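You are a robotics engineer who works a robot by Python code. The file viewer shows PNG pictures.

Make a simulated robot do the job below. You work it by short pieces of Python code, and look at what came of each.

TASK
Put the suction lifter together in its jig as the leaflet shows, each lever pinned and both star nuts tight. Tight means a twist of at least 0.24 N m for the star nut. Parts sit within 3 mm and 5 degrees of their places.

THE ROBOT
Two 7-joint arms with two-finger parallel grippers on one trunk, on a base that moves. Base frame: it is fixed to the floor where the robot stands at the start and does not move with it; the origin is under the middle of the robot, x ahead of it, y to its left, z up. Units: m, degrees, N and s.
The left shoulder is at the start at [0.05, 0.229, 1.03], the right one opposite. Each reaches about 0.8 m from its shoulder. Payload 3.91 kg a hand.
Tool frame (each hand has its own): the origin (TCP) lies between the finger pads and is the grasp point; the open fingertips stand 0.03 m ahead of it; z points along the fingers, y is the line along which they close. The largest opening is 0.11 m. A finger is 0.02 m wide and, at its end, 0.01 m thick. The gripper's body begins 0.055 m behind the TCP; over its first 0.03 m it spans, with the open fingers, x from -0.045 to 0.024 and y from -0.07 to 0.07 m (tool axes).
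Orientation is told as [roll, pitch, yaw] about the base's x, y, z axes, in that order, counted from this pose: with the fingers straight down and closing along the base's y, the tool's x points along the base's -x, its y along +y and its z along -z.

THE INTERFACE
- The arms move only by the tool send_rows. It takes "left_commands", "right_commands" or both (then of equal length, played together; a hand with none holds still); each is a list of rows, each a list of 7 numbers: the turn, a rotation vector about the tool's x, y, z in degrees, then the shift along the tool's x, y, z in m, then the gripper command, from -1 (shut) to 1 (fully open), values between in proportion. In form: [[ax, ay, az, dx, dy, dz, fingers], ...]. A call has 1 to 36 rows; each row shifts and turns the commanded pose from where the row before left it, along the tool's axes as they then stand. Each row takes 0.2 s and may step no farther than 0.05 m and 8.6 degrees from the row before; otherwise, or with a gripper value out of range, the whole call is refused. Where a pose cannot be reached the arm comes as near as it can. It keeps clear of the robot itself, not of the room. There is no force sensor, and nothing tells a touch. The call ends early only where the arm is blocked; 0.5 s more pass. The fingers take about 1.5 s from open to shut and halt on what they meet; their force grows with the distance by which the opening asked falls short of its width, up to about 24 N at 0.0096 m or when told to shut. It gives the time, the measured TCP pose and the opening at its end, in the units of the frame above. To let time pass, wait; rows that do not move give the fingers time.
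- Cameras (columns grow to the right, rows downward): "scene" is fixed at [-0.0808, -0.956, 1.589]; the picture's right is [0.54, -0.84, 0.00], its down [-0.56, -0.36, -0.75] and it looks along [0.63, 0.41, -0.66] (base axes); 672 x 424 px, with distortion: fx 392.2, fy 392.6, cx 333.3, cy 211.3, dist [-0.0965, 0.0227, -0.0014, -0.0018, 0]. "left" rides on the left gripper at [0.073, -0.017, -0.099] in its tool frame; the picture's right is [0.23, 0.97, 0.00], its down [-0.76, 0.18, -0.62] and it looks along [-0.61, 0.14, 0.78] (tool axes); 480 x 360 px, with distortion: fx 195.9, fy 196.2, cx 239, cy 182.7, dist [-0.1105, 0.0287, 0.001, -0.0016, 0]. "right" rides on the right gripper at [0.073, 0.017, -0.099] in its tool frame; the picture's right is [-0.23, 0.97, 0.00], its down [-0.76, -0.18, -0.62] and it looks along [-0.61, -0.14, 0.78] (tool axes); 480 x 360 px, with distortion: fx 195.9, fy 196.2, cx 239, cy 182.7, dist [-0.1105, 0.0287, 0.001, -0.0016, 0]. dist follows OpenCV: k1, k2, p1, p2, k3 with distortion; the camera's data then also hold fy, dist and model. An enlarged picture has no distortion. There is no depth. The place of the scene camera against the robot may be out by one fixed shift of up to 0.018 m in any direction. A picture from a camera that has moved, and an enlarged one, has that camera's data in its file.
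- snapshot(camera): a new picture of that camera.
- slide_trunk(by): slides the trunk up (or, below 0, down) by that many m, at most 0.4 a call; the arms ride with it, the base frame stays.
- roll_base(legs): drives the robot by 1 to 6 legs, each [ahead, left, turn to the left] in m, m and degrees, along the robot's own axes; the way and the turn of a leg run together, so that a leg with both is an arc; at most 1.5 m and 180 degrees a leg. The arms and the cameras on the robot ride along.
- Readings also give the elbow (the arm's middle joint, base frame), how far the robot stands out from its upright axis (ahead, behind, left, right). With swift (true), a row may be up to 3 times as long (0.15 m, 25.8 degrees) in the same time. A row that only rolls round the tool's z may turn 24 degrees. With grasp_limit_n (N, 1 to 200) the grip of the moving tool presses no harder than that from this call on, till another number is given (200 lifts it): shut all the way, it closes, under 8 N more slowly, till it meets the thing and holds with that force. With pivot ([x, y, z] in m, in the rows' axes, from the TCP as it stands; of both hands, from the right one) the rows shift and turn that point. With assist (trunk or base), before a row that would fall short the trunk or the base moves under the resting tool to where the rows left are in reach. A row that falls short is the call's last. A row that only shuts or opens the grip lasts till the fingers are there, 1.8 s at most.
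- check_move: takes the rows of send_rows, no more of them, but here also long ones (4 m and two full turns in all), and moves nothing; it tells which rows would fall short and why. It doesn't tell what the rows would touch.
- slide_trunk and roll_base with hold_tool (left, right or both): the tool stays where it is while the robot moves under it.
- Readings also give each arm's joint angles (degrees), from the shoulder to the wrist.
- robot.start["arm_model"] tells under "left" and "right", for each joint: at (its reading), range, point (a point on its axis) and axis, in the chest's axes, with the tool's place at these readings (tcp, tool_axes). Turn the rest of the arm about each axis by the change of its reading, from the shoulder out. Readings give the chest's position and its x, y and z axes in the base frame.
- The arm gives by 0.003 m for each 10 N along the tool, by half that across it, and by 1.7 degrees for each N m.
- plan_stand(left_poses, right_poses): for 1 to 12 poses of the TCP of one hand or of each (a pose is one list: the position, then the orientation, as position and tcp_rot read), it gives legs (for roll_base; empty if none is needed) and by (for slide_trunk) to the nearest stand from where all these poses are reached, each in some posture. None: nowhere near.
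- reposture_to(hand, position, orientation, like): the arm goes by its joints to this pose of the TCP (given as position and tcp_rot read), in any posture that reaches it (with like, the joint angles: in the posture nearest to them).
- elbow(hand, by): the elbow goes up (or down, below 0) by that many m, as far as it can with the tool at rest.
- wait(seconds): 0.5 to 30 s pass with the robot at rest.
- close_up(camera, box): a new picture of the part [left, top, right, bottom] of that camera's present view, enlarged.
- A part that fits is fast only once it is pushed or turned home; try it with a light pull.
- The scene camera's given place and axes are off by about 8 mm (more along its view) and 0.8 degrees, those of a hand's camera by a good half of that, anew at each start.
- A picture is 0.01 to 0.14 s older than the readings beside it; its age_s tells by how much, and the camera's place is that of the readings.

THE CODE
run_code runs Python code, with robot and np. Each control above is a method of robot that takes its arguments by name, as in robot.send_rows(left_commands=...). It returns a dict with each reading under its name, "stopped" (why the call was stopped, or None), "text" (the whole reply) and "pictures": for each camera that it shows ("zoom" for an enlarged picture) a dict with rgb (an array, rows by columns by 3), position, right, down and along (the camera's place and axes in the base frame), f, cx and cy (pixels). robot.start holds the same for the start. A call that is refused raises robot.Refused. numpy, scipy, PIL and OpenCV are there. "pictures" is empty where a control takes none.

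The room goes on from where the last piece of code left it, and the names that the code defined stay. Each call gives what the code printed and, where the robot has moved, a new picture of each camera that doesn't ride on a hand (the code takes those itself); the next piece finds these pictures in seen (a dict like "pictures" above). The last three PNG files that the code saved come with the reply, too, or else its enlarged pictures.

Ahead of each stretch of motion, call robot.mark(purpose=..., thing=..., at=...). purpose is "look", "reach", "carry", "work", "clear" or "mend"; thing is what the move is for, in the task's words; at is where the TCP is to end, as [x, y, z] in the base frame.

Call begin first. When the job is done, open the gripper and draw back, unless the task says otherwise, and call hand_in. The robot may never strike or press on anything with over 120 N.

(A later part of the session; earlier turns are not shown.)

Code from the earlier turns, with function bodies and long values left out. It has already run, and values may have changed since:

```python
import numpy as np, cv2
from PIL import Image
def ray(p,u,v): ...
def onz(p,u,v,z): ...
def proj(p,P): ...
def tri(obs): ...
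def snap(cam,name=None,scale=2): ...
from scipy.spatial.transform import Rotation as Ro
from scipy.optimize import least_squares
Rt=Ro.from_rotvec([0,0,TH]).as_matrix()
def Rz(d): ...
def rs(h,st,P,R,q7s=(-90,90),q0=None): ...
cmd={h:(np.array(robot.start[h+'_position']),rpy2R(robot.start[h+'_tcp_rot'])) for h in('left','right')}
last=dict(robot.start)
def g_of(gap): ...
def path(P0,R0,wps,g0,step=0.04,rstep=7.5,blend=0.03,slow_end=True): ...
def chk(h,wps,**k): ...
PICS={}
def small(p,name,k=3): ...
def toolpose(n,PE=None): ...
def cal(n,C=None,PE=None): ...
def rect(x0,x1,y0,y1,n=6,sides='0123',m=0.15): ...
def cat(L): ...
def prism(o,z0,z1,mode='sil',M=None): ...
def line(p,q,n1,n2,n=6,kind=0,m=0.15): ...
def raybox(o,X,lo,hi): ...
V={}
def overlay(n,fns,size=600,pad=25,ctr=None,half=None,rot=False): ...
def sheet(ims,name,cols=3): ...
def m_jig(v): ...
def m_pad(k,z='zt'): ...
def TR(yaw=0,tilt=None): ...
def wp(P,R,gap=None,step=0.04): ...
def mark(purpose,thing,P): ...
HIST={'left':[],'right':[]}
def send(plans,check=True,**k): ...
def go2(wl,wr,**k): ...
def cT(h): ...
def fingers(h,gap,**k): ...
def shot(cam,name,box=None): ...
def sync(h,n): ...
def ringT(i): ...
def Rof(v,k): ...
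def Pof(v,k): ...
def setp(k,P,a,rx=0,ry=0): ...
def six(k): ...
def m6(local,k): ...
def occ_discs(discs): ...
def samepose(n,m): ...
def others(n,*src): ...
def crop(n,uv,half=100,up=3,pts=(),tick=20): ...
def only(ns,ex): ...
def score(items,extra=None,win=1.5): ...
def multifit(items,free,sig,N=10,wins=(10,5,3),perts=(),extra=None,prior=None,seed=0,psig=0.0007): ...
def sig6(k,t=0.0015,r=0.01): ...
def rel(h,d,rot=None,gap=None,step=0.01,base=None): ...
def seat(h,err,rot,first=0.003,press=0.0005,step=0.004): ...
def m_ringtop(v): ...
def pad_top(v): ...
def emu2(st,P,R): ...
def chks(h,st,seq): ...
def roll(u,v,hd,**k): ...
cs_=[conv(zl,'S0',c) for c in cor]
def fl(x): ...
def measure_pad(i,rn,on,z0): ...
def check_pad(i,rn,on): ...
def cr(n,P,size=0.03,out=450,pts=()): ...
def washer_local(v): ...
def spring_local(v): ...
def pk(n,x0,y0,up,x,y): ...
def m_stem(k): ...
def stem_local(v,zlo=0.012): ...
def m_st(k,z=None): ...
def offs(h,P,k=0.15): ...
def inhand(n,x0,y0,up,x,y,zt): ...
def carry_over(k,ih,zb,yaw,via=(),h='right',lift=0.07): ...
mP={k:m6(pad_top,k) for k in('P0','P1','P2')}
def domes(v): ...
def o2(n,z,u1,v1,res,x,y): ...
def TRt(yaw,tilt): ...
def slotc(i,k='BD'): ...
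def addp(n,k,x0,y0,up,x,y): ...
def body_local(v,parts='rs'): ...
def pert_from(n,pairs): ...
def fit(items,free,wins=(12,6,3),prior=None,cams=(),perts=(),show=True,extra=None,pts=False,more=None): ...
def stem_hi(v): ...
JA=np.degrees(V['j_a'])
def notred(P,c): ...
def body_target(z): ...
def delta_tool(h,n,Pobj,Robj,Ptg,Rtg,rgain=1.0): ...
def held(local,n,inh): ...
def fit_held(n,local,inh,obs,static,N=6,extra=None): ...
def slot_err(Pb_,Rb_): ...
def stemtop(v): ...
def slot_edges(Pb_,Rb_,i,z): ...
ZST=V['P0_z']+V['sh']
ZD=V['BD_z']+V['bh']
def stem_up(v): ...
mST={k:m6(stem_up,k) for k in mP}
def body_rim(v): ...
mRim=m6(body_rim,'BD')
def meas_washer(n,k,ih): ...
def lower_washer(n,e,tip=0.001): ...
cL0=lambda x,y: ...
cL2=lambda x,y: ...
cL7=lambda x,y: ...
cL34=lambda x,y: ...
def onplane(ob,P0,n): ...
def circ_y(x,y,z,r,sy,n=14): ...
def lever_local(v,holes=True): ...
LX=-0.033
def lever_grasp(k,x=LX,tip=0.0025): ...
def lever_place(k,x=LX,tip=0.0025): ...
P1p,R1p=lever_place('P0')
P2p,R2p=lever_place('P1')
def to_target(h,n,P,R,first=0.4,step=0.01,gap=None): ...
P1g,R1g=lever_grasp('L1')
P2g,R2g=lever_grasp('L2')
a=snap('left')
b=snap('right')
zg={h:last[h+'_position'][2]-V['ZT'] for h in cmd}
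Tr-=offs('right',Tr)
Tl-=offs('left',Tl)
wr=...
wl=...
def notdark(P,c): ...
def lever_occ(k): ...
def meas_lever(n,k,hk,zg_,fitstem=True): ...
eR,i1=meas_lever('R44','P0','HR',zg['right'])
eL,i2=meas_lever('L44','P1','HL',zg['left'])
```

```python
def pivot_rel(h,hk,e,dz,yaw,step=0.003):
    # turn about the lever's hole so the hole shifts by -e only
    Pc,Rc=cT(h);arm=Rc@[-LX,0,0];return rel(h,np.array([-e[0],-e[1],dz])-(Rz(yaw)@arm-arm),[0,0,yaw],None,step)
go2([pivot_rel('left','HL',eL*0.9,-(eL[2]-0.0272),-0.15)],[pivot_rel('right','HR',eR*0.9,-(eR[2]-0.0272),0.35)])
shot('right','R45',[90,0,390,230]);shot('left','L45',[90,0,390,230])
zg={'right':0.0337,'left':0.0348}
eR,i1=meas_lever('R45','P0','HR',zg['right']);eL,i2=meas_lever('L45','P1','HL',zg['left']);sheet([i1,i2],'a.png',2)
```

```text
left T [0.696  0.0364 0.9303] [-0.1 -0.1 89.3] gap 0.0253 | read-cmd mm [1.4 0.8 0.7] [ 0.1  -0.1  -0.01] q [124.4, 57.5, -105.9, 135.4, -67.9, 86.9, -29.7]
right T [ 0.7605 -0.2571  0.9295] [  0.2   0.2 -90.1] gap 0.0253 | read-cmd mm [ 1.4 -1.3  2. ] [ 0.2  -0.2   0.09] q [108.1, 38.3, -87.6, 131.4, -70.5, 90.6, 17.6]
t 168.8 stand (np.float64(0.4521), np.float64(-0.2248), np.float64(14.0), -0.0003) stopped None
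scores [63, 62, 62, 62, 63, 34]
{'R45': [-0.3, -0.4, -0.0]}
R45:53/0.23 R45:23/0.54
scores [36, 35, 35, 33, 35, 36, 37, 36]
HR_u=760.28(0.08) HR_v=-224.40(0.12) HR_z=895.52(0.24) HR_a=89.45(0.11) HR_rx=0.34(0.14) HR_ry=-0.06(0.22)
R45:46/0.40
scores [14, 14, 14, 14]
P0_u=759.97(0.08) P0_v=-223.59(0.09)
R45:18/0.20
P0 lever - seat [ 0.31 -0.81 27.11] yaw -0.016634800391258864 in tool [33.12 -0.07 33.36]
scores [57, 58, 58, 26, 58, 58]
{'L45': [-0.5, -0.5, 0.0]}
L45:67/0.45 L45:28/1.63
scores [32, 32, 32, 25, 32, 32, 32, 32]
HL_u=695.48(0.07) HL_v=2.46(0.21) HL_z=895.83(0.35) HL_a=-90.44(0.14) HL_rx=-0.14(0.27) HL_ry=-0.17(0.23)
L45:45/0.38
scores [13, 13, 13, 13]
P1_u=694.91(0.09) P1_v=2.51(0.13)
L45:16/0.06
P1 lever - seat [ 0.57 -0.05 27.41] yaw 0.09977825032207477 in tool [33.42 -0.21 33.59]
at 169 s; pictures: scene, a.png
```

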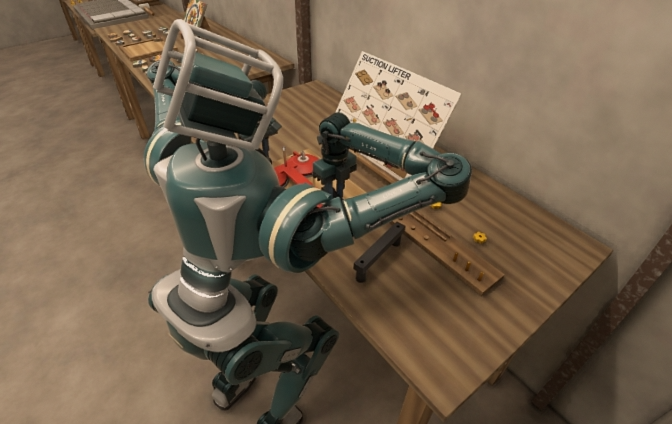

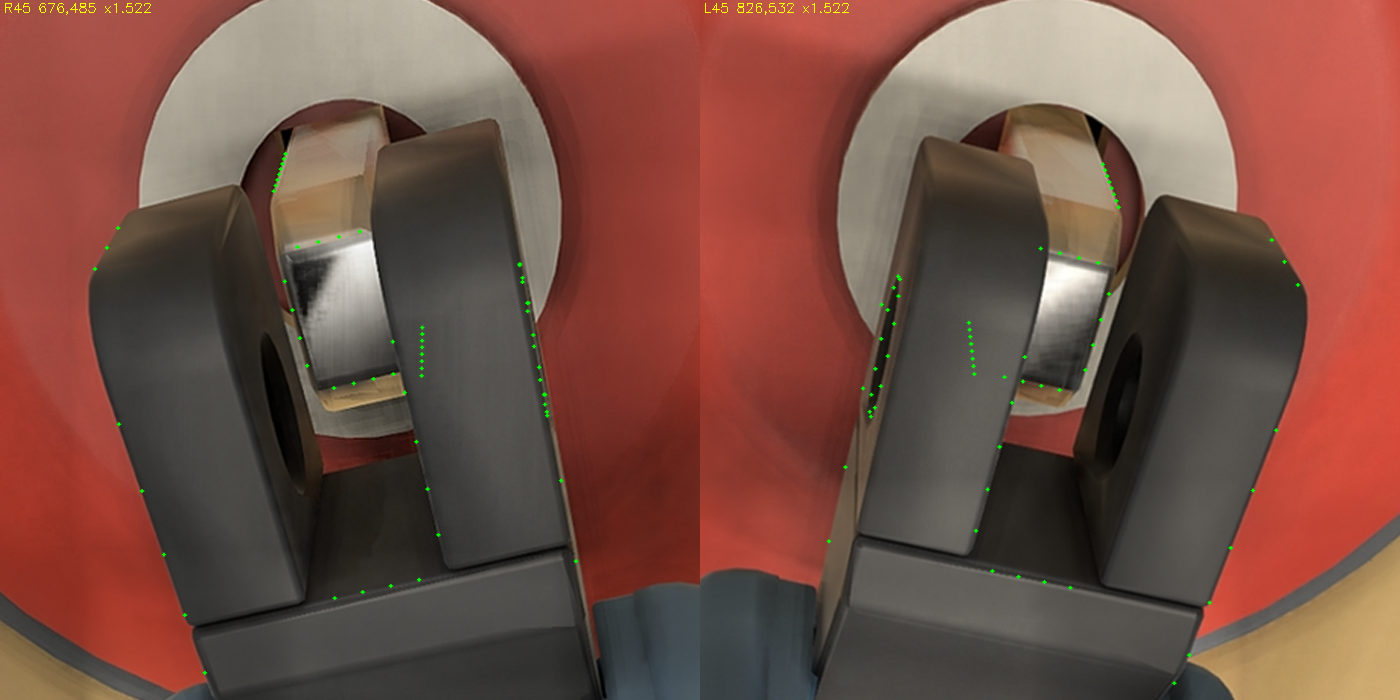

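```python
def down(h,d,dz): return [rel(h,[d[0],d[1],-0.001],step=0.002),rel(h,[d[0],d[1],-0.008],step=0.0035),rel(h,[d[0],d[1],-dz],step=0.006)]
send({'left':path(*cmd['left'],down('left',[-0.0003,0],eL[2]-0.002),-1.0,blend=0.0005),'right':path(*cmd['right'],down('right',[-0.0002,0.0007],eR[2]-0.002),-1.0,blend=0.0005)})
shot('right','R46',[90,0,390,230]);shot('left','L46',[90,0,390,230])
zg={'right':0.0335,'left':0.0342}
mSTtop={k:m6(lambda v:prism(rect(-v['stp'],v['stp'],-v['st'],v['st'],8,m=0.15),None,v['sh'],'all'),k) for k in mP}
mST_old=mST;mST=mSTtop
eR,i1=meas_lever('R46','P0','HR',zg['right']);eL,i2=meas_lever('L46','P1','HL',zg['left']);sheet([i1,i2],'a.png',2);mST=mST_old
```

```text
left T [0.6951 0.0357 0.9047] [ 0.   0.  89.4] gap 0.0253 | read-cmd mm [0.7 0.1 0.5] [0.   0.   0.09] q [121.1, 57.7, -107.8, 137.1, -72.6, 84.3, -28.4]
right T [ 0.759  -0.2561  0.9052] [  0.2   0.2 -90.1] gap 0.0253 | read-cmd mm [ 0.1 -0.9  2.8] [ 0.2  -0.2   0.09] q [105.1, 38.0, -90.2, 132.8, -75.2, 88.5, 18.6]
t 170.4 stand (np.float64(0.4521), np.float64(-0.2248), np.float64(14.0), -0.0003) stopped None
scores [57, 57, 57, 57, 16, 18]
{'R46': [0.6, 0.4, -0.8]}
R46:48/0.30 R46:22/0.51
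scores [36, 36, 37, 34, 36, 36, 37, 36]
HR_u=759.93(0.08) HR_v=-222.44(0.12) HR_z=870.14(0.24) HR_a=89.51(0.10) HR_rx=0.24(0.13) HR_ry=-0.20(0.22)
R46:46/0.21
scores [22, 22, 19, 18]
P0_u=760.03(0.05) P0_v=-223.55(0.04)
R46:32/0.28
P0 lever - seat [-0.1   1.11  1.72] yaw 0.05234061734542195 in tool [3.321e+01 3.000e-02 3.318e+01]
scores [38, 38, 42, 21, 40, 45]
{'L46': [-0.4, -0.1, -0.2]}
L46:59/0.48 L46:24/2.07
scores [31, 31, 31, 26, 31, 31, 30, 31]
HL_u=694.65(0.07) HL_v=1.75(0.22) HL_z=870.67(0.37) HL_a=-90.40(0.14) HL_rx=-0.04(0.28) HL_ry=-0.04(0.24)
L46:43/0.28
scores [25, 25, 13, 25]
P1_u=694.92(0.04) P1_v=2.39(0.06)
L46:32/0.25
P1 lever - seat [-0.26 -0.64  2.25] yaw 0.13520404792778606 in tool [33.47 -0.22 33.29]
at 170 s; pictures: scene, a.png
```

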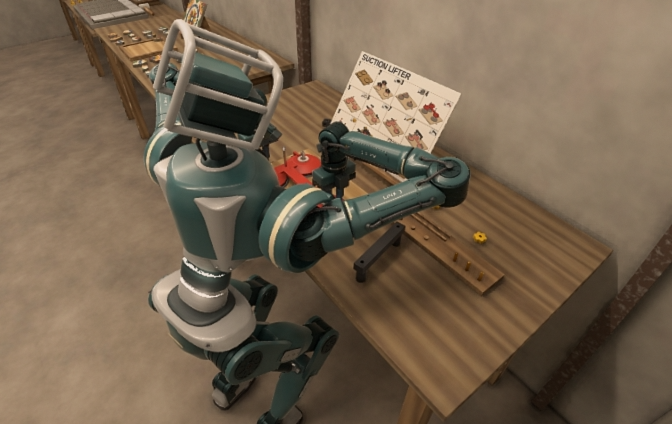

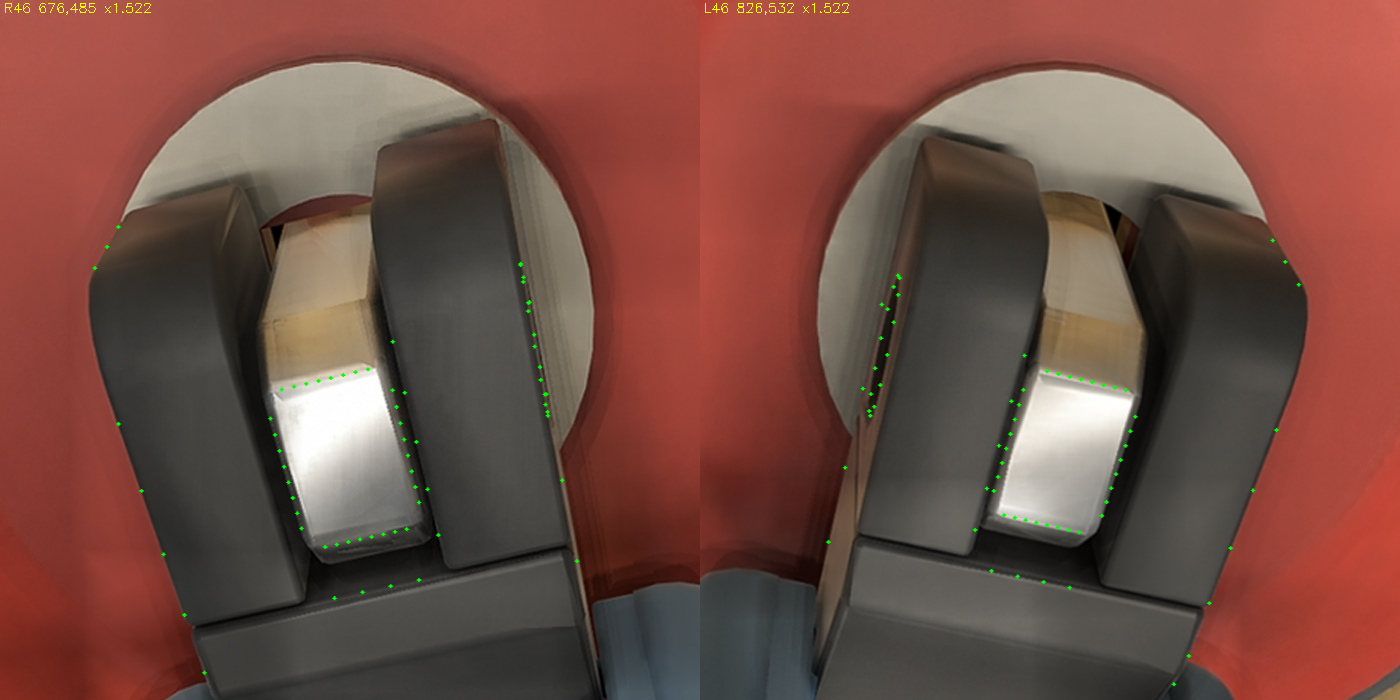

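```python
def in_lever(n,hk_tool,x0,y0,up,x,y,yplane):
    c=cal(n);P,R=toolpose(n);Pl=P+R@hk_tool[0];Rl=R@hk_tool[1]
    o=Rl.T@(c['position']-Pl);d=Rl.T@ray(c,x0+x/up,y0+y/up);return (o+d*(yplane-o[1])/d[1])*1000
def rel_tool(n,hk): P,R=toolpose(n);return R.T@(Pof(V,hk)-P),R.T@Rof(V,hk)
IR=rel_tool('R46','HR');IL=rel_tool('L46','HL')
def hole_in(v): return cat([circ_y(v['hx'],s*v['lg'],v['hz'],v['hr'],-s,24) for s in(-1,1)])
for n,I in(('R45',IR),('L45',IL)):
    V.update(hx=0,hz=0.012,hr=0.0047);fn=held(hole_in,n,I)
    multifit([(fn,[n])],['hx','hz','hr'],dict(hx=0.0005,hz=0.001,hr=0.0002),N=8,wins=(6,3))
    globals()['im'+n]=overlay(n,[fn],500,ctr=toolpose(n)[0]+toolpose(n)[1]@I[0]+[0,0,0.012],half=150)
sheet([imR45,imL45],'a.png',2)
```

```text
scores [19, 19, 19, 19, 20, 20, 19, 19]
hx=-1.22(0.12) hz=11.60(0.25) hr=5.27(0.09)
R45:21/0.11
scores [18, 19, 18, 18, 18, 19, 19, 18]
hx=-0.63(0.15) hz=11.90(0.20) hr=5.20(0.12)
L45:21/0.29
at 170 s; pictures: a.png
```

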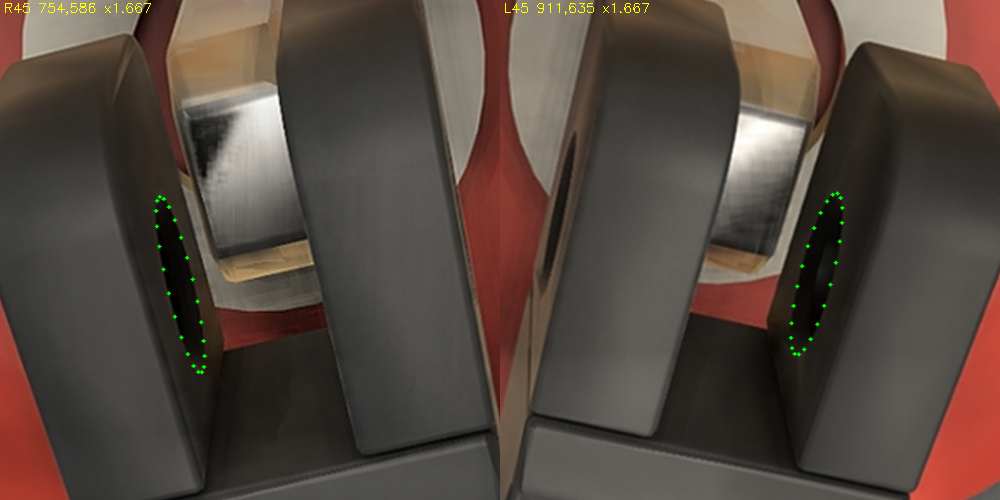

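```python
HX=-0.00085
go2([rel('left',[0.0002,0,-0.0024],step=0.0013)],[rel('right',[0,0,-0.0020],step=0.0011)])
shot('right','R47',[90,0,390,230]);shot('left','L47',[90,0,390,230])
mST=mSTtop
eR,i1=meas_lever('R47','P0','HR',zg['right']);eL,i2=meas_lever('L47','P1','HL',zg['left']);mST=mST_old
sheet([cv2.resize(i1,(450,450)),cv2.resize(i2,(450,450))],'a.png',2)
```

```text
left T [0.6948 0.0358 0.903 ] [-0.1  0.  89.3] gap 0.0253 | read-cmd mm [0.2 0.2 1.2] [-0.   -0.1  -0.01] q [120.9, 57.7, -107.9, 137.2, -72.8, 84.2, -28.3]
right T [ 0.7593 -0.257   0.9032] [  0.3   0.2 -90.2] gap 0.0253 | read-cmd mm [ 0.5 -1.8  2.8] [ 0.2  -0.3  -0.01] q [105.0, 38.1, -90.3, 133.0, -75.5, 88.4, 18.7]
t 171.0 stand (np.float64(0.4521), np.float64(-0.2248), np.float64(14.0), -0.0002) stopped None
scores [56, 56, 56, 56, 17, 16]
{'R47': [0.4, 0.8, -0.3]}
R47:48/0.25 R47:22/0.47
scores [31, 31, 33, 32, 28, 30, 33, 33]
HR_u=759.74(0.08) HR_v=-222.94(0.12) HR_z=868.92(0.25) HR_a=89.53(0.10) HR_rx=0.35(0.14) HR_ry=-0.16(0.24)
R47:46/0.41
scores [21, 14, 14, 21]
P0_u=760.08(0.05) P0_v=-223.29(0.05)
R47:32/0.99
P0 lever - seat [-0.35  0.35  0.51] yaw 0.06887252070880834 in tool [3.316e+01 1.000e-02 3.327e+01]
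scores [39, 39, 39, 24, 40, 25]
{'L47': [-0.3, -1.1, 0.2]}
L47:59/0.59 L47:27/1.92
scores [31, 31, 31, 24, 31, 31, 31, 31]
HL_u=694.66(0.07) HL_v=1.53(0.22) HL_z=869.64(0.36) HL_a=-90.48(0.14) HL_rx=-0.12(0.27) HL_ry=-0.05(0.24)
L47:45/0.30
scores [23, 23, 23, 23]
P1_u=694.95(0.05) P1_v=2.26(0.07)
L47:32/0.43
P1 lever - seat [-0.29 -0.72  1.22] yaw 0.06207283904271321 in tool [33.59 -0.22 33.25]
at 171 s; pictures: scene, a.png
```

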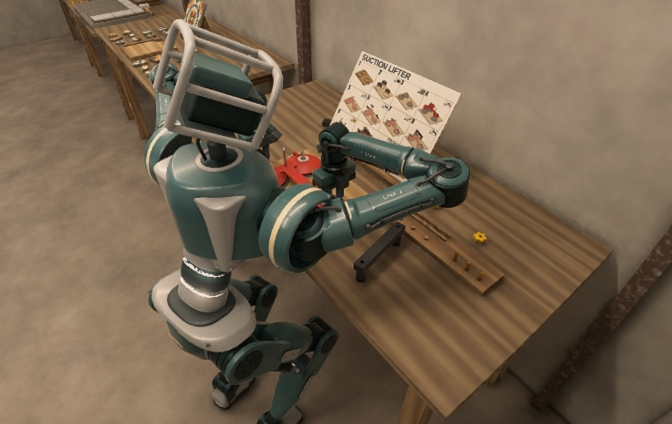

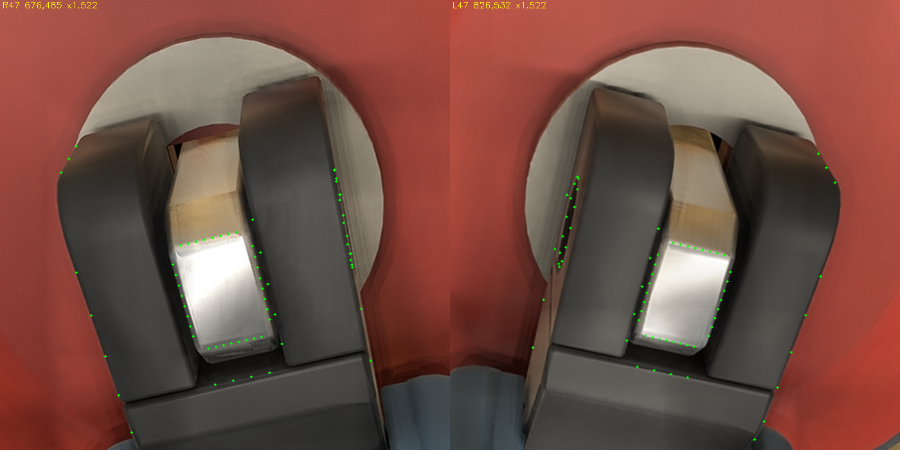

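```python
go2([rel('left',[0,0,-0.0008])],[rel('right',[0,0.0003,-0.0005])])
mark('clear','levers',P1p+[0,0,0.08])
send({h:[(cmd[h][0],cmd[h][1],g_of(0.04))] for h in cmd},check=False)
shot('right','R48',[90,0,390,230]);shot('left','L48',[90,0,390,230])
mST=mSTtop
eR,i1=meas_lever('R48','P0','HR',zg['right']);eL,i2=meas_lever('L48','P1','HL',zg['left']);mST=mST_old
sheet([i1,i2],'a.png',2)
```

```text
left T [0.6947 0.0358 0.9029] [-0.1  0.  89.3] gap 0.0253 | read-cmd mm [0.1 0.1 1.9] [-0.   -0.1  -0.01] q [120.9, 57.7, -107.9, 137.2, -72.9, 84.2, -28.3]
right T [ 0.7592 -0.2572  0.9031] [  0.3   0.1 -90.2] gap 0.0253 | read-cmd mm [ 0.3 -2.3  3.2] [ 0.1  -0.3  -0.01] q [104.9, 38.1, -90.3, 133.0, -75.5, 88.4, 18.7]
t 171.4 stand (np.float64(0.4521), np.float64(-0.2248), np.float64(14.0), -0.0002) stopped None
left T [0.6959 0.0348 0.9007] [-0.1  0.  89.3] gap 0.0403 | read-cmd mm [ 1.3 -0.8 -0.3] [-0.   -0.1  -0.01] q [120.7, 57.5, -107.9, 137.1, -73.0, 84.1, -28.2]
right T [ 0.7606 -0.2571  0.9019] [  0.2   0.1 -90.2] gap 0.0403 | read-cmd mm [ 1.8 -2.2  2. ] [ 0.1  -0.2  -0.01] q [104.8, 37.9, -90.4, 132.8, -75.7, 88.4, 18.7]
t 172.2 stand (np.float64(0.4521), np.float64(-0.2248), np.float64(14.0), -0.0003) stopped None
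scores [54, 54, 54, 54, 15, 26]
{'R48': [-0.1, 0.7, -1.0]}
R48:47/0.26 R48:21/0.51
scores [50, 50, 39, 39, 33, 48, 49, 49]
HR_u=759.57(0.07) HR_v=-223.20(0.12) HR_z=868.66(0.22) HR_a=89.51(0.09) HR_rx=0.25(0.12) HR_ry=-0.13(0.22)
R48:61/0.28
scores [20, 20, 17, 20]
P0_u=759.99(0.05) P0_v=-223.34(0.05)
R48:32/0.70
P0 lever - seat [-0.41  0.14  0.25] yaw 0.043614039137025884 in tool [32.7  -0.42 32.22]
scores [37, 37, 37, 27, 37, 27]
{'L48': [-0.1, 0.0, 0.7]}
L48:58/0.52 L48:24/1.95
scores [43, 43, 19, 38, 43, 43, 43, 43]
HL_u=694.71(0.07) HL_v=1.30(0.14) HL_z=869.25(0.30) HL_a=-90.45(0.09) HL_rx=-0.37(0.18) HL_ry=-0.06(0.23)
L48:61/0.43
scores [24, 23, 24, 24]
P1_u=695.08(0.05) P1_v=2.23(0.06)
L48:32/0.39
P1 lever - seat [-0.37 -0.93  0.83] yaw 0.08801213625757498 in tool [33.2   0.51 32.46]
at 172 s; pictures: scene, a.png
```

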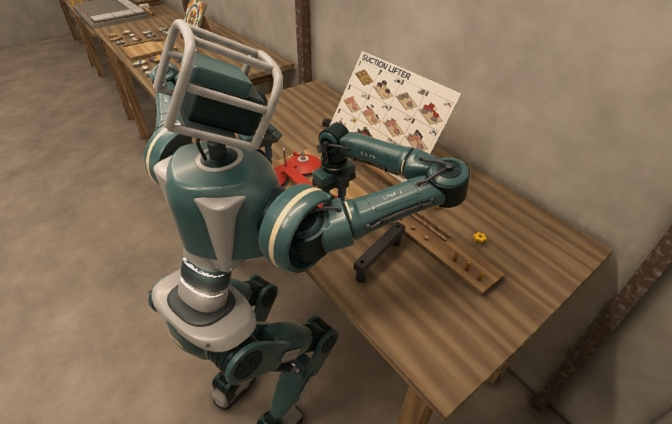

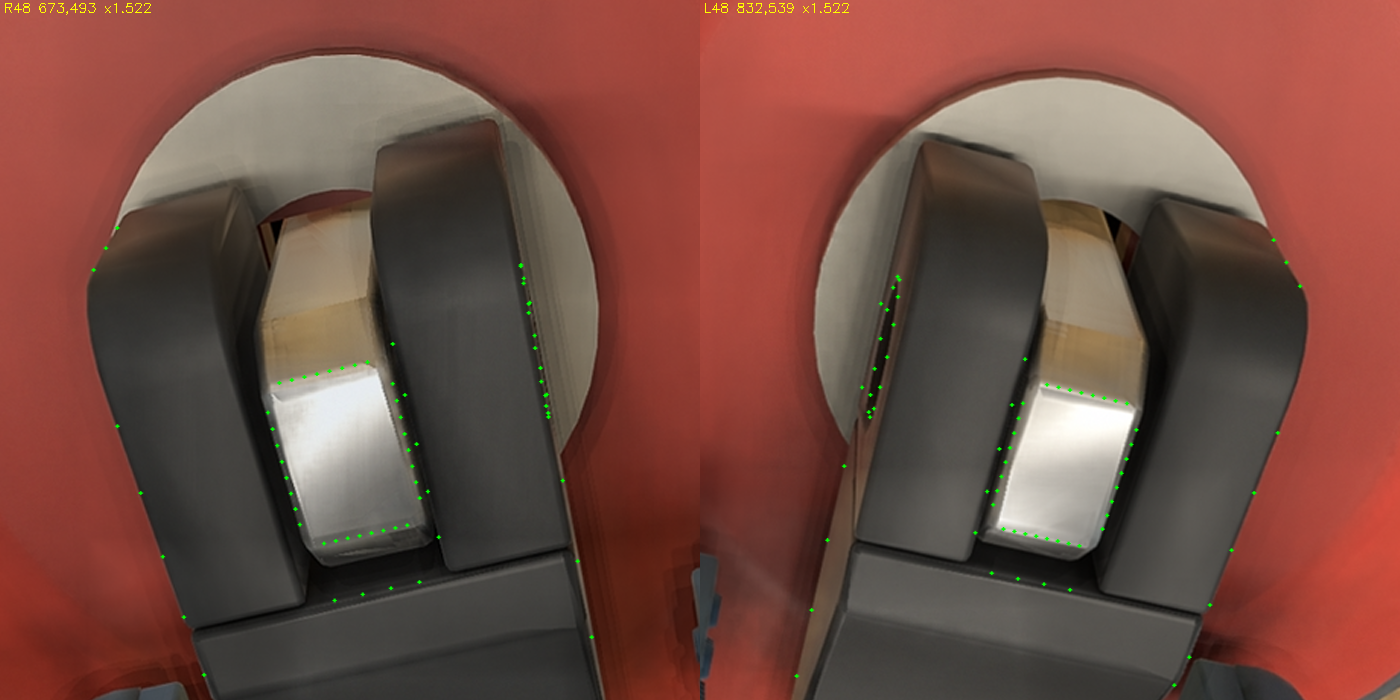

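```python
setp('LV0',Pof(V,'HR'),V['HR_a']);setp('LV1',Pof(V,'HL'),V['HL_a'])
V.update(pr_=0.0033,pz=0.8626)
def cyl_sil(P0,P1,r,cpos,n=10,m=0.1):
    d=(P1-P0)/np.linalg.norm(P1-P0);w=cpos-(P0+P1)/2;w=w-(w@d)*d;D=np.linalg.norm(w);w/=D;s=np.cross(d,w);L=[]
    for sg in(-1,1):
        nn=sg*s*np.sqrt(1-(r/D)**2)+w*r/D;L.append(line(P0+r*nn,P1+r*nn,w,-w,n,0,m))
    return cat(L)
def m_pinv(k,n): 
    cp=cal(n)['position'];return lambda v: cyl_sil(np.array([v[k+'_u'],v[k+'_v'],0.836]),np.array([v[k+'_u'],v[k+'_v'],0.860]),v['pr_'],cp)
V.update(N1_u=0.902,N1_v=-0.581,N2_u=0.9014,N2_v=-0.6211,N3_u=0.9008,N3_v=-0.6609)
it=[(m_pinv(k,n),[n]) for k,ns in(('N1',['S0','R39','R12']),('N2',['S0','R1','L1','R39','R22']),('N3',['S0','R1','L1','R22'])) for n in ns]
fit(it,['N1_u','N1_v','N2_u','N2_v','N3_u','N3_v','pr_'],wins=(10,5,3),perts=['R39','R22'])
sheet([overlay(n,[m_pinv(k,n)],450,pad=60) for k,n in(('N1','S0'),('N1','R39'),('N2','R39'),('N3','R22'))],'a.png',4)
AL=70
def Rpick(az): return TRt(az,AL)
def Rins(az): return TRt(az,90-AL)
GP=np.array([-0.003,0,0.023])
print(Rpick(0).round(2),Rins(0).round(2))
```

```text
N1_u=902.48(0.75) N1_v=-580.80(0.38) N2_u=902.54(1.18) N2_v=-620.65(0.52) N3_u=901.31(0.15) N3_v=-661.07(0.08) pr_=3.91(0.03)
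{'R39': [-0.1, 0.1, -0.0], 'R22': [0.0, -0.1, 0.0]}
S0:20/0.04 R39:15/0.15 S0:20/0.11 R1:20/0.09 R39:16/0.10 S0:20/0.11 R1:20/0.13 L1:20/0.34 R22:20/0.06
[[-0.34  0.    0.94]
 [ 0.    1.    0.  ]
 [-0.94  0.   -0.34]] [[-0.94  0.    0.34]
 [ 0.    1.    0.  ]
 [-0.34  0.   -0.94]]
at 172 s; pictures: a.png
```

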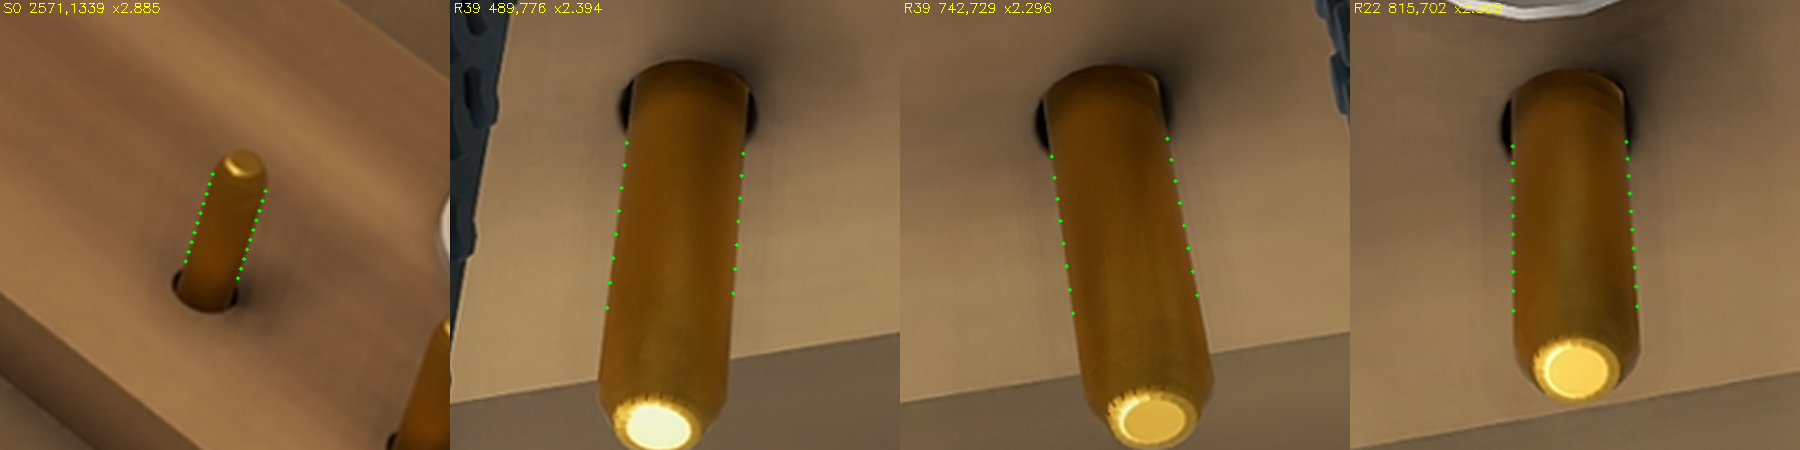

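```python
def Rpick(az): return TRt(az+180,-AL)
DP=Rpick(0).T@[0,0,-1];print(DP,Rins(0)@DP)
ZH=0.8808
def pick_pose(k,az): R=Rpick(az);return np.array([V[k+'_u'],V[k+'_v'],V['pz']-0.007])-R@GP,R
def ins_pose(k,az,back=0.05):
    R=Rins(az);w=Rz(az)@[1,0,0];return np.array([V[k+'_u'],V[k+'_v'],ZH])-back*w-R@GP,R
L3g=lever_grasp('L3',-0.028);L3p=lever_place('P2',-0.028)
def clear(st,P,R):
    Rb=Rz(st[2]);c=np.array([st[0],st[1],1.03+st[3]])
    pts=[P+R@[0.073,0.017,-0.1],P+R@[0,0,-0.19],P+R@[0,0.05,-0.09],P+R@[0,-0.05,-0.09]];rad=[0.035,0.06,0.045,0.045]
    sph=[(c+Rb@[-0.02,0,0.02],0.18),(c+Rb@[0.04,0.22,0],0.125),(c+Rb@[0.04,-0.22,0],0.125)]
    return min(np.linalg.norm(p-s)-r-r2 for p,r in zip(pts,rad) for s,r2 in sph)
def ev(st,T,verbose=False):
    out=[]
    for n,h,(P,R),q7 in T:
        q,e,m,E=rs(h,st,Rt@P,Rt@R,q7s=q7);out.append((n,round(min(m,90-max(q[1]-10,0) if False else m)-e*1000),round(clear(st,P,R),3),np.round(q).astype(int).tolist()))
        if verbose: print('  ',out[-1],E.round(2))
    return out
T3=[('L3g','left',L3g,(100,)),('L3p','left',L3p,(-50,)),('pick1','right',pick_pose('N1',-15),(0,90)),('c','right',ins_pose('P2',180+JA),(90,)),('a_back','right',ins_pose('P0',180+JA),(90,))]
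for st in[(0.43,-0.05,-8,0),(0.45,-0.07,-5,0.05)]:
    print(st);ev(st,T3,True)
T4=[('pick2','right',pick_pose('N2',0),(0,90)),('pick3','right',pick_pose('N3',0),(0,90)),('a','right',ins_pose('P0',JA),(-70,)),('b','right',ins_pose('P1',JA),(-70,)),
 ('Hg','right',(np.array([0.759,-0.45,0.895]),TR(-167)),(50,)),('Hp','right',(np.array([0.761,-0.079,1.01]),TR(-90)),(20,)),('n1','right',(np.array([1.04,-0.396,0.86]),TR(-90)),(-20,)),('n2','right',(np.array([1.028,-0.569,0.86]),TR(-90)),(-20,)),('s2','right',(np.array([0.762,0.0,0.97]),TR(-90)),(20,))]
for st in[(0.345,-0.29,20,0),(0.28,-0.2,5,0.05)]:
    print(st);ev(st,T4,True)
```

```text
[-0.93969262  0.          0.34202014] [ 1.00000000e+00  0.00000000e+00 -1.02992055e-16]
(0.43, -0.05, -8, 0)
   ('L3g', 27, np.float64(0.382), [97, 32, -104, 47, -78, 86, 145]) [0.8  0.28 1.06]
   ('L3p', 27, np.float64(0.142), [113, 40, -104, 117, -74, 83, -9]) [0.77 0.32 1.12]
   ('pick1', -56, np.float64(0.201), [46, 88, -64, 113, -164, 31, 88]) [ 0.43 -0.59  1.02]
   ('c', 6, np.float64(0.268), [102, -17, -104, 43, -53, 100, 51]) [ 0.75 -0.22  1.09]
   ('a_back', 24, np.float64(0.239), [113, 28, -111, 94, -55, 91, 52]) [ 0.69 -0.45  1.13]
(0.45, -0.07, -5, 0.05)
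   ('L3g', 26, np.float64(0.384), [91, 32, -102, 50, -82, 82, 146]) [0.8  0.28 1.08]
   ('L3p', 23, np.float64(0.137), [105, 41, -104, 121, -83, 80, -7]) [0.78 0.32 1.14]
   ('pick1', -151, np.float64(0.183), [83, 93, -112, 120, -164, 38, 106]) [ 0.46 -0.61  1.07]
   ('c', 11, np.float64(0.263), [97, -12, -103, 54, -59, 93, 59]) [ 0.78 -0.25  1.11]
   ('a_back', 28, np.float64(0.222), [105, 32, -109, 102, -62, 87, 60]) [ 0.73 -0.47  1.14]
(0.345, -0.29, 20, 0)
   ('pick2', 2, np.float64(0.113), [137, 130, -139, 132, -162, 44, 47]) [ 0.44 -0.76  0.88]
   ('pick3', 9, np.float64(0.133), [129, 131, -131, 128, -155, 37, 42]) [ 0.42 -0.76  0.9 ]
   ('a', 19, np.float64(0.078), [119, 21, -106, 125, -87, 81, -58]) [ 0.75 -0.49  1.17]
   ('b', 2, np.float64(0.089), [110, -21, -98, 77, -86, 89, -63]) [ 0.67 -0.27  1.13]
   ('Hg', 14, np.float64(0.123), [110, 75, -100, 130, -80, 94, 61]) [ 0.66 -0.73  1.06]
   ('Hp', 23, np.float64(0.22), [121, 0, -103, 67, -56, 91, -6]) [ 0.71 -0.38  1.19]
   ('n1', 27, np.float64(0.375), [97, 33, -103, 46, -80, 88, -58]) [ 0.78 -0.54  1.06]
   ('n2', 26, np.float64(0.363), [98, 54, -102, 53, -83, 89, -72]) [ 0.74 -0.65  1.05]
   ('s2', 6, np.float64(0.242), [111, -17, -100, 42, -65, 94, -11]) [ 0.69 -0.29  1.13]
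(0.28, -0.2, 5, 0.05)
   ('pick2', 20, np.float64(0.259), [7, 40, 9, 98, -144, 39, 4]) [ 0.41 -0.62  0.85]
   ('pick3', 29, np.float64(0.278), [4, 51, 6, 93, -135, 31, 6]) [ 0.4  -0.66  0.89]
   ('a', 26, np.float64(0.135), [106, 25, -106, 118, -102, 78, -80]) [ 0.64 -0.51  1.15]
   ('b', 6, np.float64(0.084), [101, -17, -99, 84, -97, 85, -72]) [ 0.62 -0.29  1.13]
   ('Hg', 30, np.float64(0.236), [101, 59, -103, 103, -85, 85, 36]) [ 0.55 -0.66  1.11]
   ('Hp', 17, np.float64(0.242), [112, -6, -102, 59, -64, 90, -23]) [ 0.63 -0.35  1.19]
   ('n1', -74, np.float64(0.494), [87, 4, -93, 2, -85, 84, -87]) [ 0.66 -0.4   1.06]
   ('n2', -76, np.float64(0.5), [87, 18, -93, 2, -85, 84, -101]) [ 0.66 -0.47  1.06]
   ('s2', -14, np.float64(0.242), [103, -23, -97, 33, -74, 93, -28]) [ 0.61 -0.26  1.14]
at 172 s; pictures: none, as the robot has not moved
```

```python
def rs_all(h,st,P,R):
    best=None
    for q0 in ([100,25,-85,90,-75,90,0],[100,25,-85,90,-120,60,90],[60,30,-40,80,-110,40,60],[20,40,0,90,-120,40,30]):
        r=rs(h,st,Rt@P,Rt@R,q0=np.array(q0,float))
        if best is None or r[2]-r[1]*1000>best[2]-best[1]*1000:best=r
    return best
for st in[(0.45,-0.03,-3,0),(0.45,-0.03,-3,0.08)]:
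  print(st);ev(st,[t for t in T3 if t[0] in('L3g','c')],True)
  for az in(-35,-20,0,25,50):
    q,e,m,E=rs_all('right',st,*pick_pose('N3',az));print('   az',az,np.round(q),round(e,4),round(m),E.round(2))
for st in[(0.30,-0.22,10,0),(0.30,-0.22,10,0.08)]:
  print(st);ev(st,[t for t in T4 if t[0] in('a','b','Hp')],True)
  for az in(-15,10,35,60):
    q,e,m,E=rs_all('right',st,*pick_pose('N2',az));print('   az',az,np.round(q),round(e,4),round(m),E.round(2))
```

```text
(0.45, -0.03, -3, 0)
   ('L3g', 24, np.float64(0.382), [97, 24, -105, 47, -77, 86, 148]) [0.81 0.29 1.06]
   ('c', 21, np.float64(0.269), [106, -2, -106, 65, -51, 93, 60]) [ 0.79 -0.25  1.11]
   az -35 [  -3.   39.   30.  108. -163.   53.   22.] 0.0 1 [ 0.48 -0.47  0.8 ]
   az -20 [ -12.   47.   36.  102. -134.   43.    3.] 0.0 30 [ 0.45 -0.49  0.83]
   az 0 [-13.  53.  38.  89. -92.  46. -37.] 0.0 53 [ 0.45 -0.51  0.85]
   az 25 [ 66.  90. -87.  61.  -2.  55. -99.] 0.0 57 [ 0.49 -0.57  1.02]
   az 50 [  67.   68.  -70.   20.  -24.   98. -102.] 0.0209 17 [ 0.6  -0.55  0.98]
(0.45, -0.03, -3, 0.08)
   ('L3g', 25, np.float64(0.4), [87, 24, -100, 45, -84, 80, 147]) [0.81 0.29 1.09]
   ('c', 22, np.float64(0.286), [95, -1, -105, 65, -61, 89, 60]) [ 0.8  -0.25  1.13]
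   az -35 [  10.   12.   43.  101. -163.   48.  -14.] 0.0 1 [ 0.55 -0.34  0.82]
   az -20 [ -10.   37.   33.   96. -133.   35.   -9.] 0.0 31 [ 0.45 -0.46  0.87]
   az 0 [-13.  49.  31.  82. -83.  38. -52.] 0.0 53 [ 0.45 -0.5   0.92]
   az 25 [  4.  65.   4.  52. -42.  63. -90.] 0.0 50 [ 0.5  -0.55  0.98]
   az 50 [  62.   66.  -98.   19.    5.   94. -115.] 0.0349 17 [ 0.6  -0.54  1.04]
(0.3, -0.22, 10, 0)
   ('a', 22, np.float64(0.112), [116, 27, -105, 122, -92, 80, -75]) [ 0.67 -0.51  1.15]
   ('b', 7, np.float64(0.079), [111, -16, -98, 85, -87, 85, -69]) [ 0.64 -0.28  1.13]
   ('Hp', 21, np.float64(0.232), [120, -2, -104, 62, -57, 92, -19]) [ 0.65 -0.36  1.18]
   az -15 [   0.   44.   12.  115. -164.   58.   38.] 0.0339 0 [ 0.45 -0.65  0.81]
   az 10 [ -11.   53.   23.  106. -123.   38.    0.] 0.0 38 [ 0.42 -0.69  0.85]
   az 35 [ -3.  59.  20.  87. -72.  50. -52.] 0.0 57 [ 0.45 -0.7   0.88]
   az 60 [ 64.  77. -76.  57. -15.  68. -96.] 0.0 47 [ 0.52 -0.72  1.  ]
(0.3, -0.22, 10, 0.08)
   ('a', 21, np.float64(0.118), [102, 26, -108, 123, -107, 79, -70]) [ 0.69 -0.51  1.16]
   ('b', 6, np.float64(0.085), [96, -17, -100, 85, -102, 86, -66]) [ 0.66 -0.28  1.14]
   ('Hp', 23, np.float64(0.23), [110, 0, -102, 70, -67, 86, -13]) [ 0.67 -0.37  1.21]
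   az -15 [  12.    0.   37.  108. -164.   50.  -17.] 0.0285 0 [ 0.47 -0.44  0.81]
   az 10 [ -11.   47.   18.  100. -122.   29.  -10.] 0.0 42 [ 0.41 -0.67  0.9 ]
   az 35 [ -3.  53.  15.  80. -69.  47. -66.] 0.0 63 [ 0.44 -0.68  0.93]
   az 60 [  54.   70.  -75.   47.  -10.   70. -107.] 0.0 45 [ 0.54 -0.7   1.04]
at 172 s; pictures: none, as the robot has not moved
```

```python
mark('clear','levers',[0.765,-0.27,0.995])
go2([rel('left',[0,0,0.05],step=0.025),wp([0.70,0.075,0.995],TR(110),0.045,0.03)],[rel('right',[0,0,0.05],step=0.025),wp([0.78,-0.30,0.995],TR(-90),0.03,0.03)])
shot('left','L49');shot('right','R49')
mark('reach','third lever',L3g[0])
roll(0.45,-0.03,-3);H0={h:len(HIST[h]) for h in HIST}
shot('left','L50');shot('right','R50')
small(PICS['L49'],'a.png');small(PICS['R50'],'b.png');small(PICS['L50'],'c.png')
```

```text
left T [0.7008 0.0731 0.9974] [-3.000e-01  1.000e-01  1.102e+02] gap 0.0453 | read-cmd mm [ 0.8 -1.9  2.4] [ 0.01 -0.32  0.2 ] q [132.6, 61.5, -103.2, 127.0, -59.5, 97.6, -18.3]
right T [ 0.7786 -0.301   0.9958] [  0.1   0.2 -90.1] gap 0.0296 | read-cmd mm [-1.4 -1.   0.8] [ 0.2 -0.1 -0.1] q [114.1, 47.2, -81.4, 127.2, -60.6, 100.0, 8.0]
t 174.0 stand (np.float64(0.4521), np.float64(-0.2248), np.float64(14.0), -0.002) stopped None
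left T [0.7773 0.1795 0.9969] [-0.1 -0.1 93. ] gap 0.0453 | read-cmd mm [-0.2 -2.1  1.9] [ 0.1  -0.09  0.25] q [132.6, 61.5, -103.2, 127.0, -59.5, 97.6, -18.3]
right T [ 0.7416 -0.2011  0.9962] [   0.     0.2 -107.4] gap 0.0296 | read-cmd mm [-1.1 -0.8  1.2] [ 0.19 -0.06 -0.15] q [114.1, 47.2, -81.4, 127.2, -60.6, 100.0, 8.0]
t 176.4 stand (np.float64(0.4469), np.float64(-0.0288), np.float64(-3.3), -0.0036) stopped None
at 176 s; pictures: scene, a.png, b.png, c.png
```

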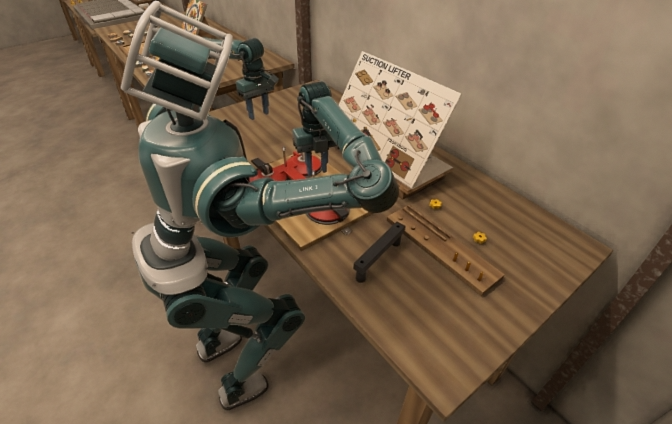

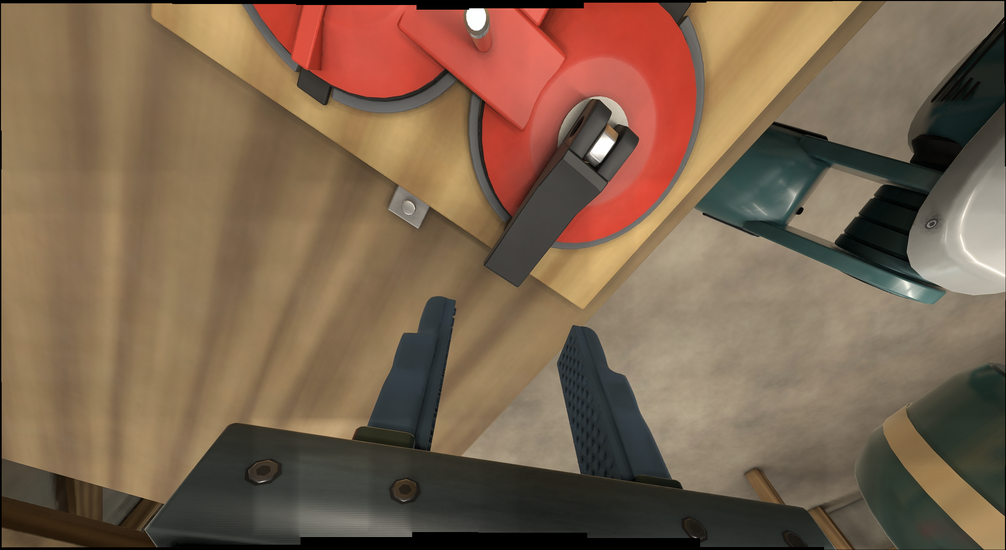

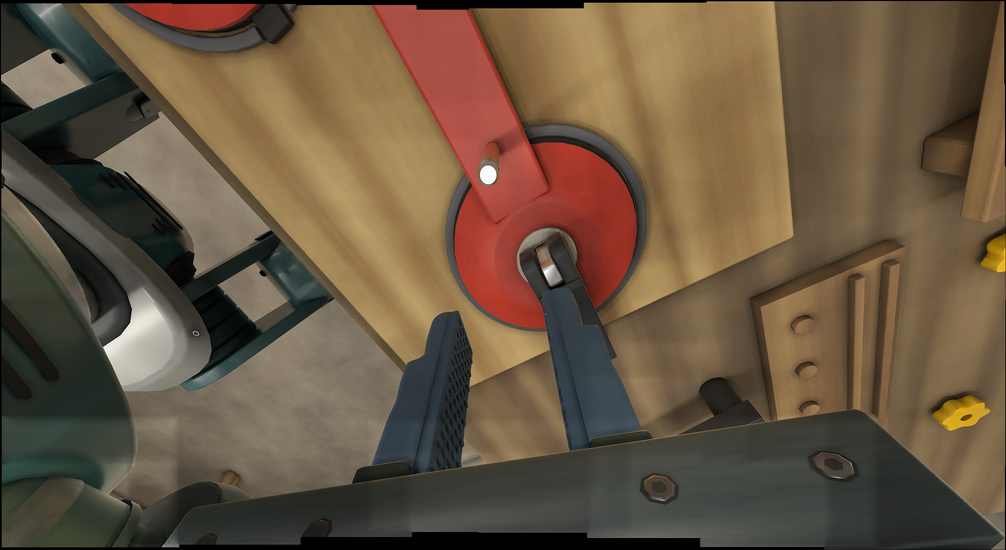

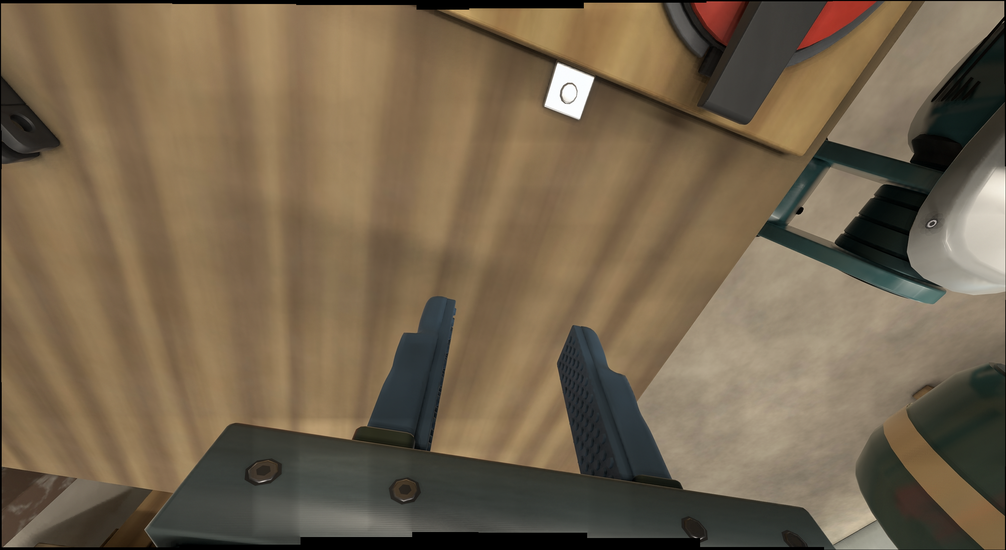

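```python
sheet([cr('L34',[1.06,0.10,0.86],0.12,800),cr('S0',[1.03,0.10,0.86],0.08,800)],'a.png',2)
```

```text
at 176 s; pictures: a.png
```

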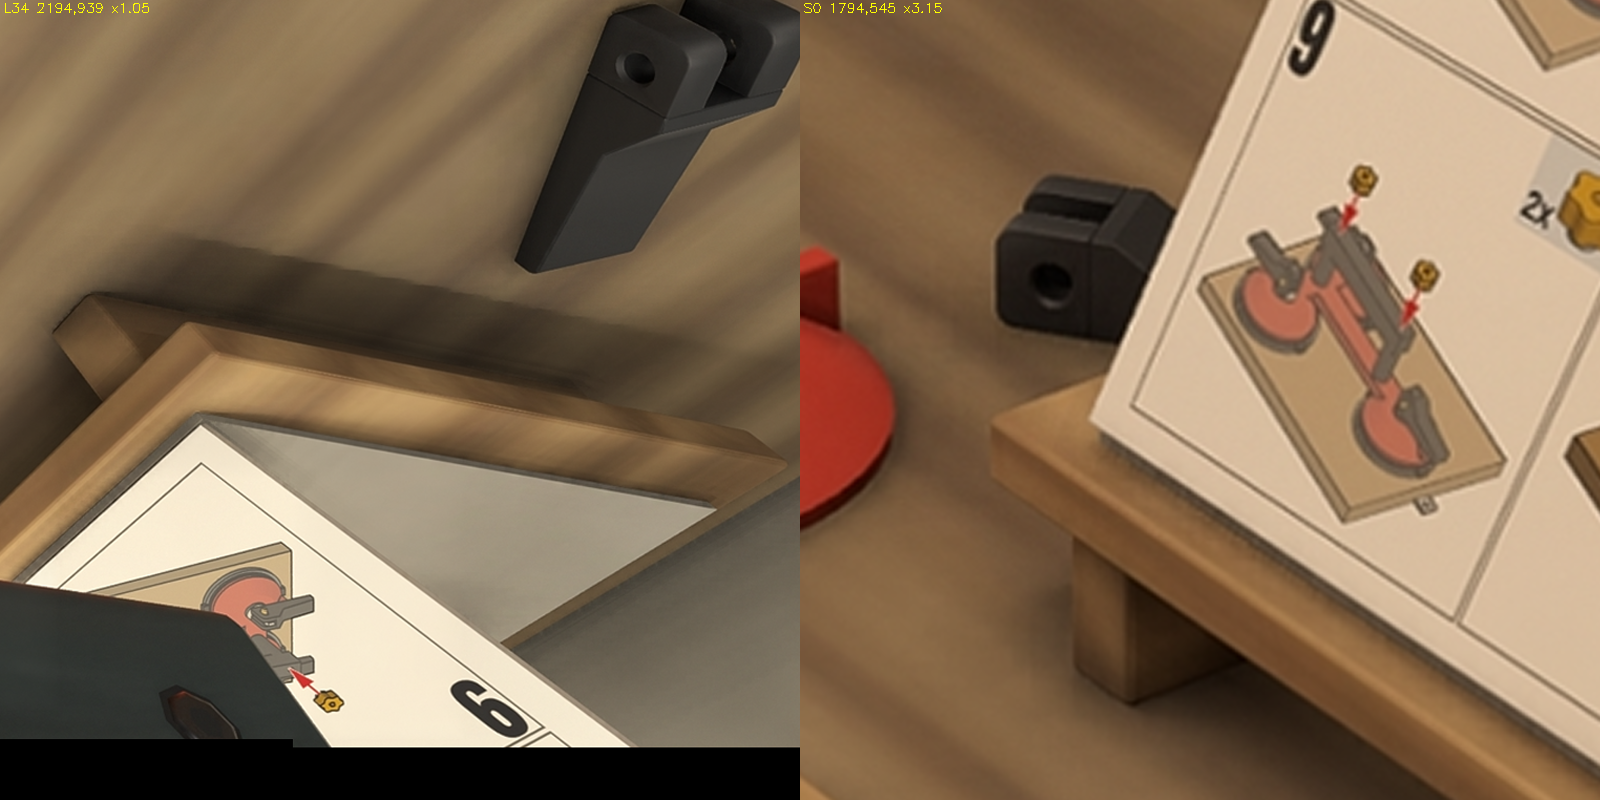

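```python
a=lambda x,y:pk('L34',2194,939,1.05,x,y);b=lambda x,y:pk('S0',1794,545,3.15,x-800,y)
print('shelf',tri([a(212,354),b(991,422)]));LB=tri([a(204,424),b(1091,422)]);print('leaflet BL',LB)
print('shelf back',onz(*a(787,466),0.858))
print('leaflet edge',tri([a(560,690),b(1262,0)]))
cS=cal('S0');s=least_squares(lambda x:np.r_[np.concatenate([proj(cS,C)-c for C,c in zip(fl(x),cs_)]),(x[2]-LB[0][2])*2000],[1.0,-0.28,0.87,0.4,0.3,0.4]);print(np.round(fl(s.x),3))
L3g=lever_grasp('L3',-0.026);P,R=L3g;print(P,[ (P+R@[x,y,-0.07]).round(3) for x in(-0.047,0.026) for y in(-0.066,0.066)])
wl=[wp([0.90,0.25,0.985],TR(200),0.042),wp(P+[-0.02,0.03,0.09],TR(285),0.042),wp(P+[0,0.003,0.04],R,0.042,0.02)]
Pp,Rp=lever_place('P2',-0.026)
print(chk('left',wl+[wp(P,R),wp(P+[-0.02,0.03,0.09],TR(285)),wp([0.9,0.2,0.96],TR(190)),wp(Pp+[0,0,0.05],Rp),wp(Pp,Rp)]))
```

```text
shelf (array([0.98396849, 0.10804053, 0.86626822]), [np.float64(0.0006125403343606376), np.float64(0.0006125403343605017)])
leaflet BL (array([0.99348545, 0.08763028, 0.87255816]), [np.float64(0.00030387678059178534), np.float64(0.0003038767805917325)])
shelf back [1.20757479 0.10112952 0.858     ]
leaflet edge (array([1.03594728, 0.08872354, 0.94917729]), [np.float64(0.00043059030988725226), np.float64(0.0004305903098872671)])
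[[ 1.145  0.087  1.133]
 [ 1.141 -0.333  1.133]
 [ 0.993 -0.332  0.873]
 [ 0.997  0.088  0.873]]
[1.08613106 0.18721062 0.8520887 ] [array([1.057, 0.112, 0.922]), array([1.167, 0.185, 0.922]), array([1.017, 0.172, 0.922]), array([1.127, 0.245, 0.922])]
every row is in reach
at 176 s; pictures: scene
```

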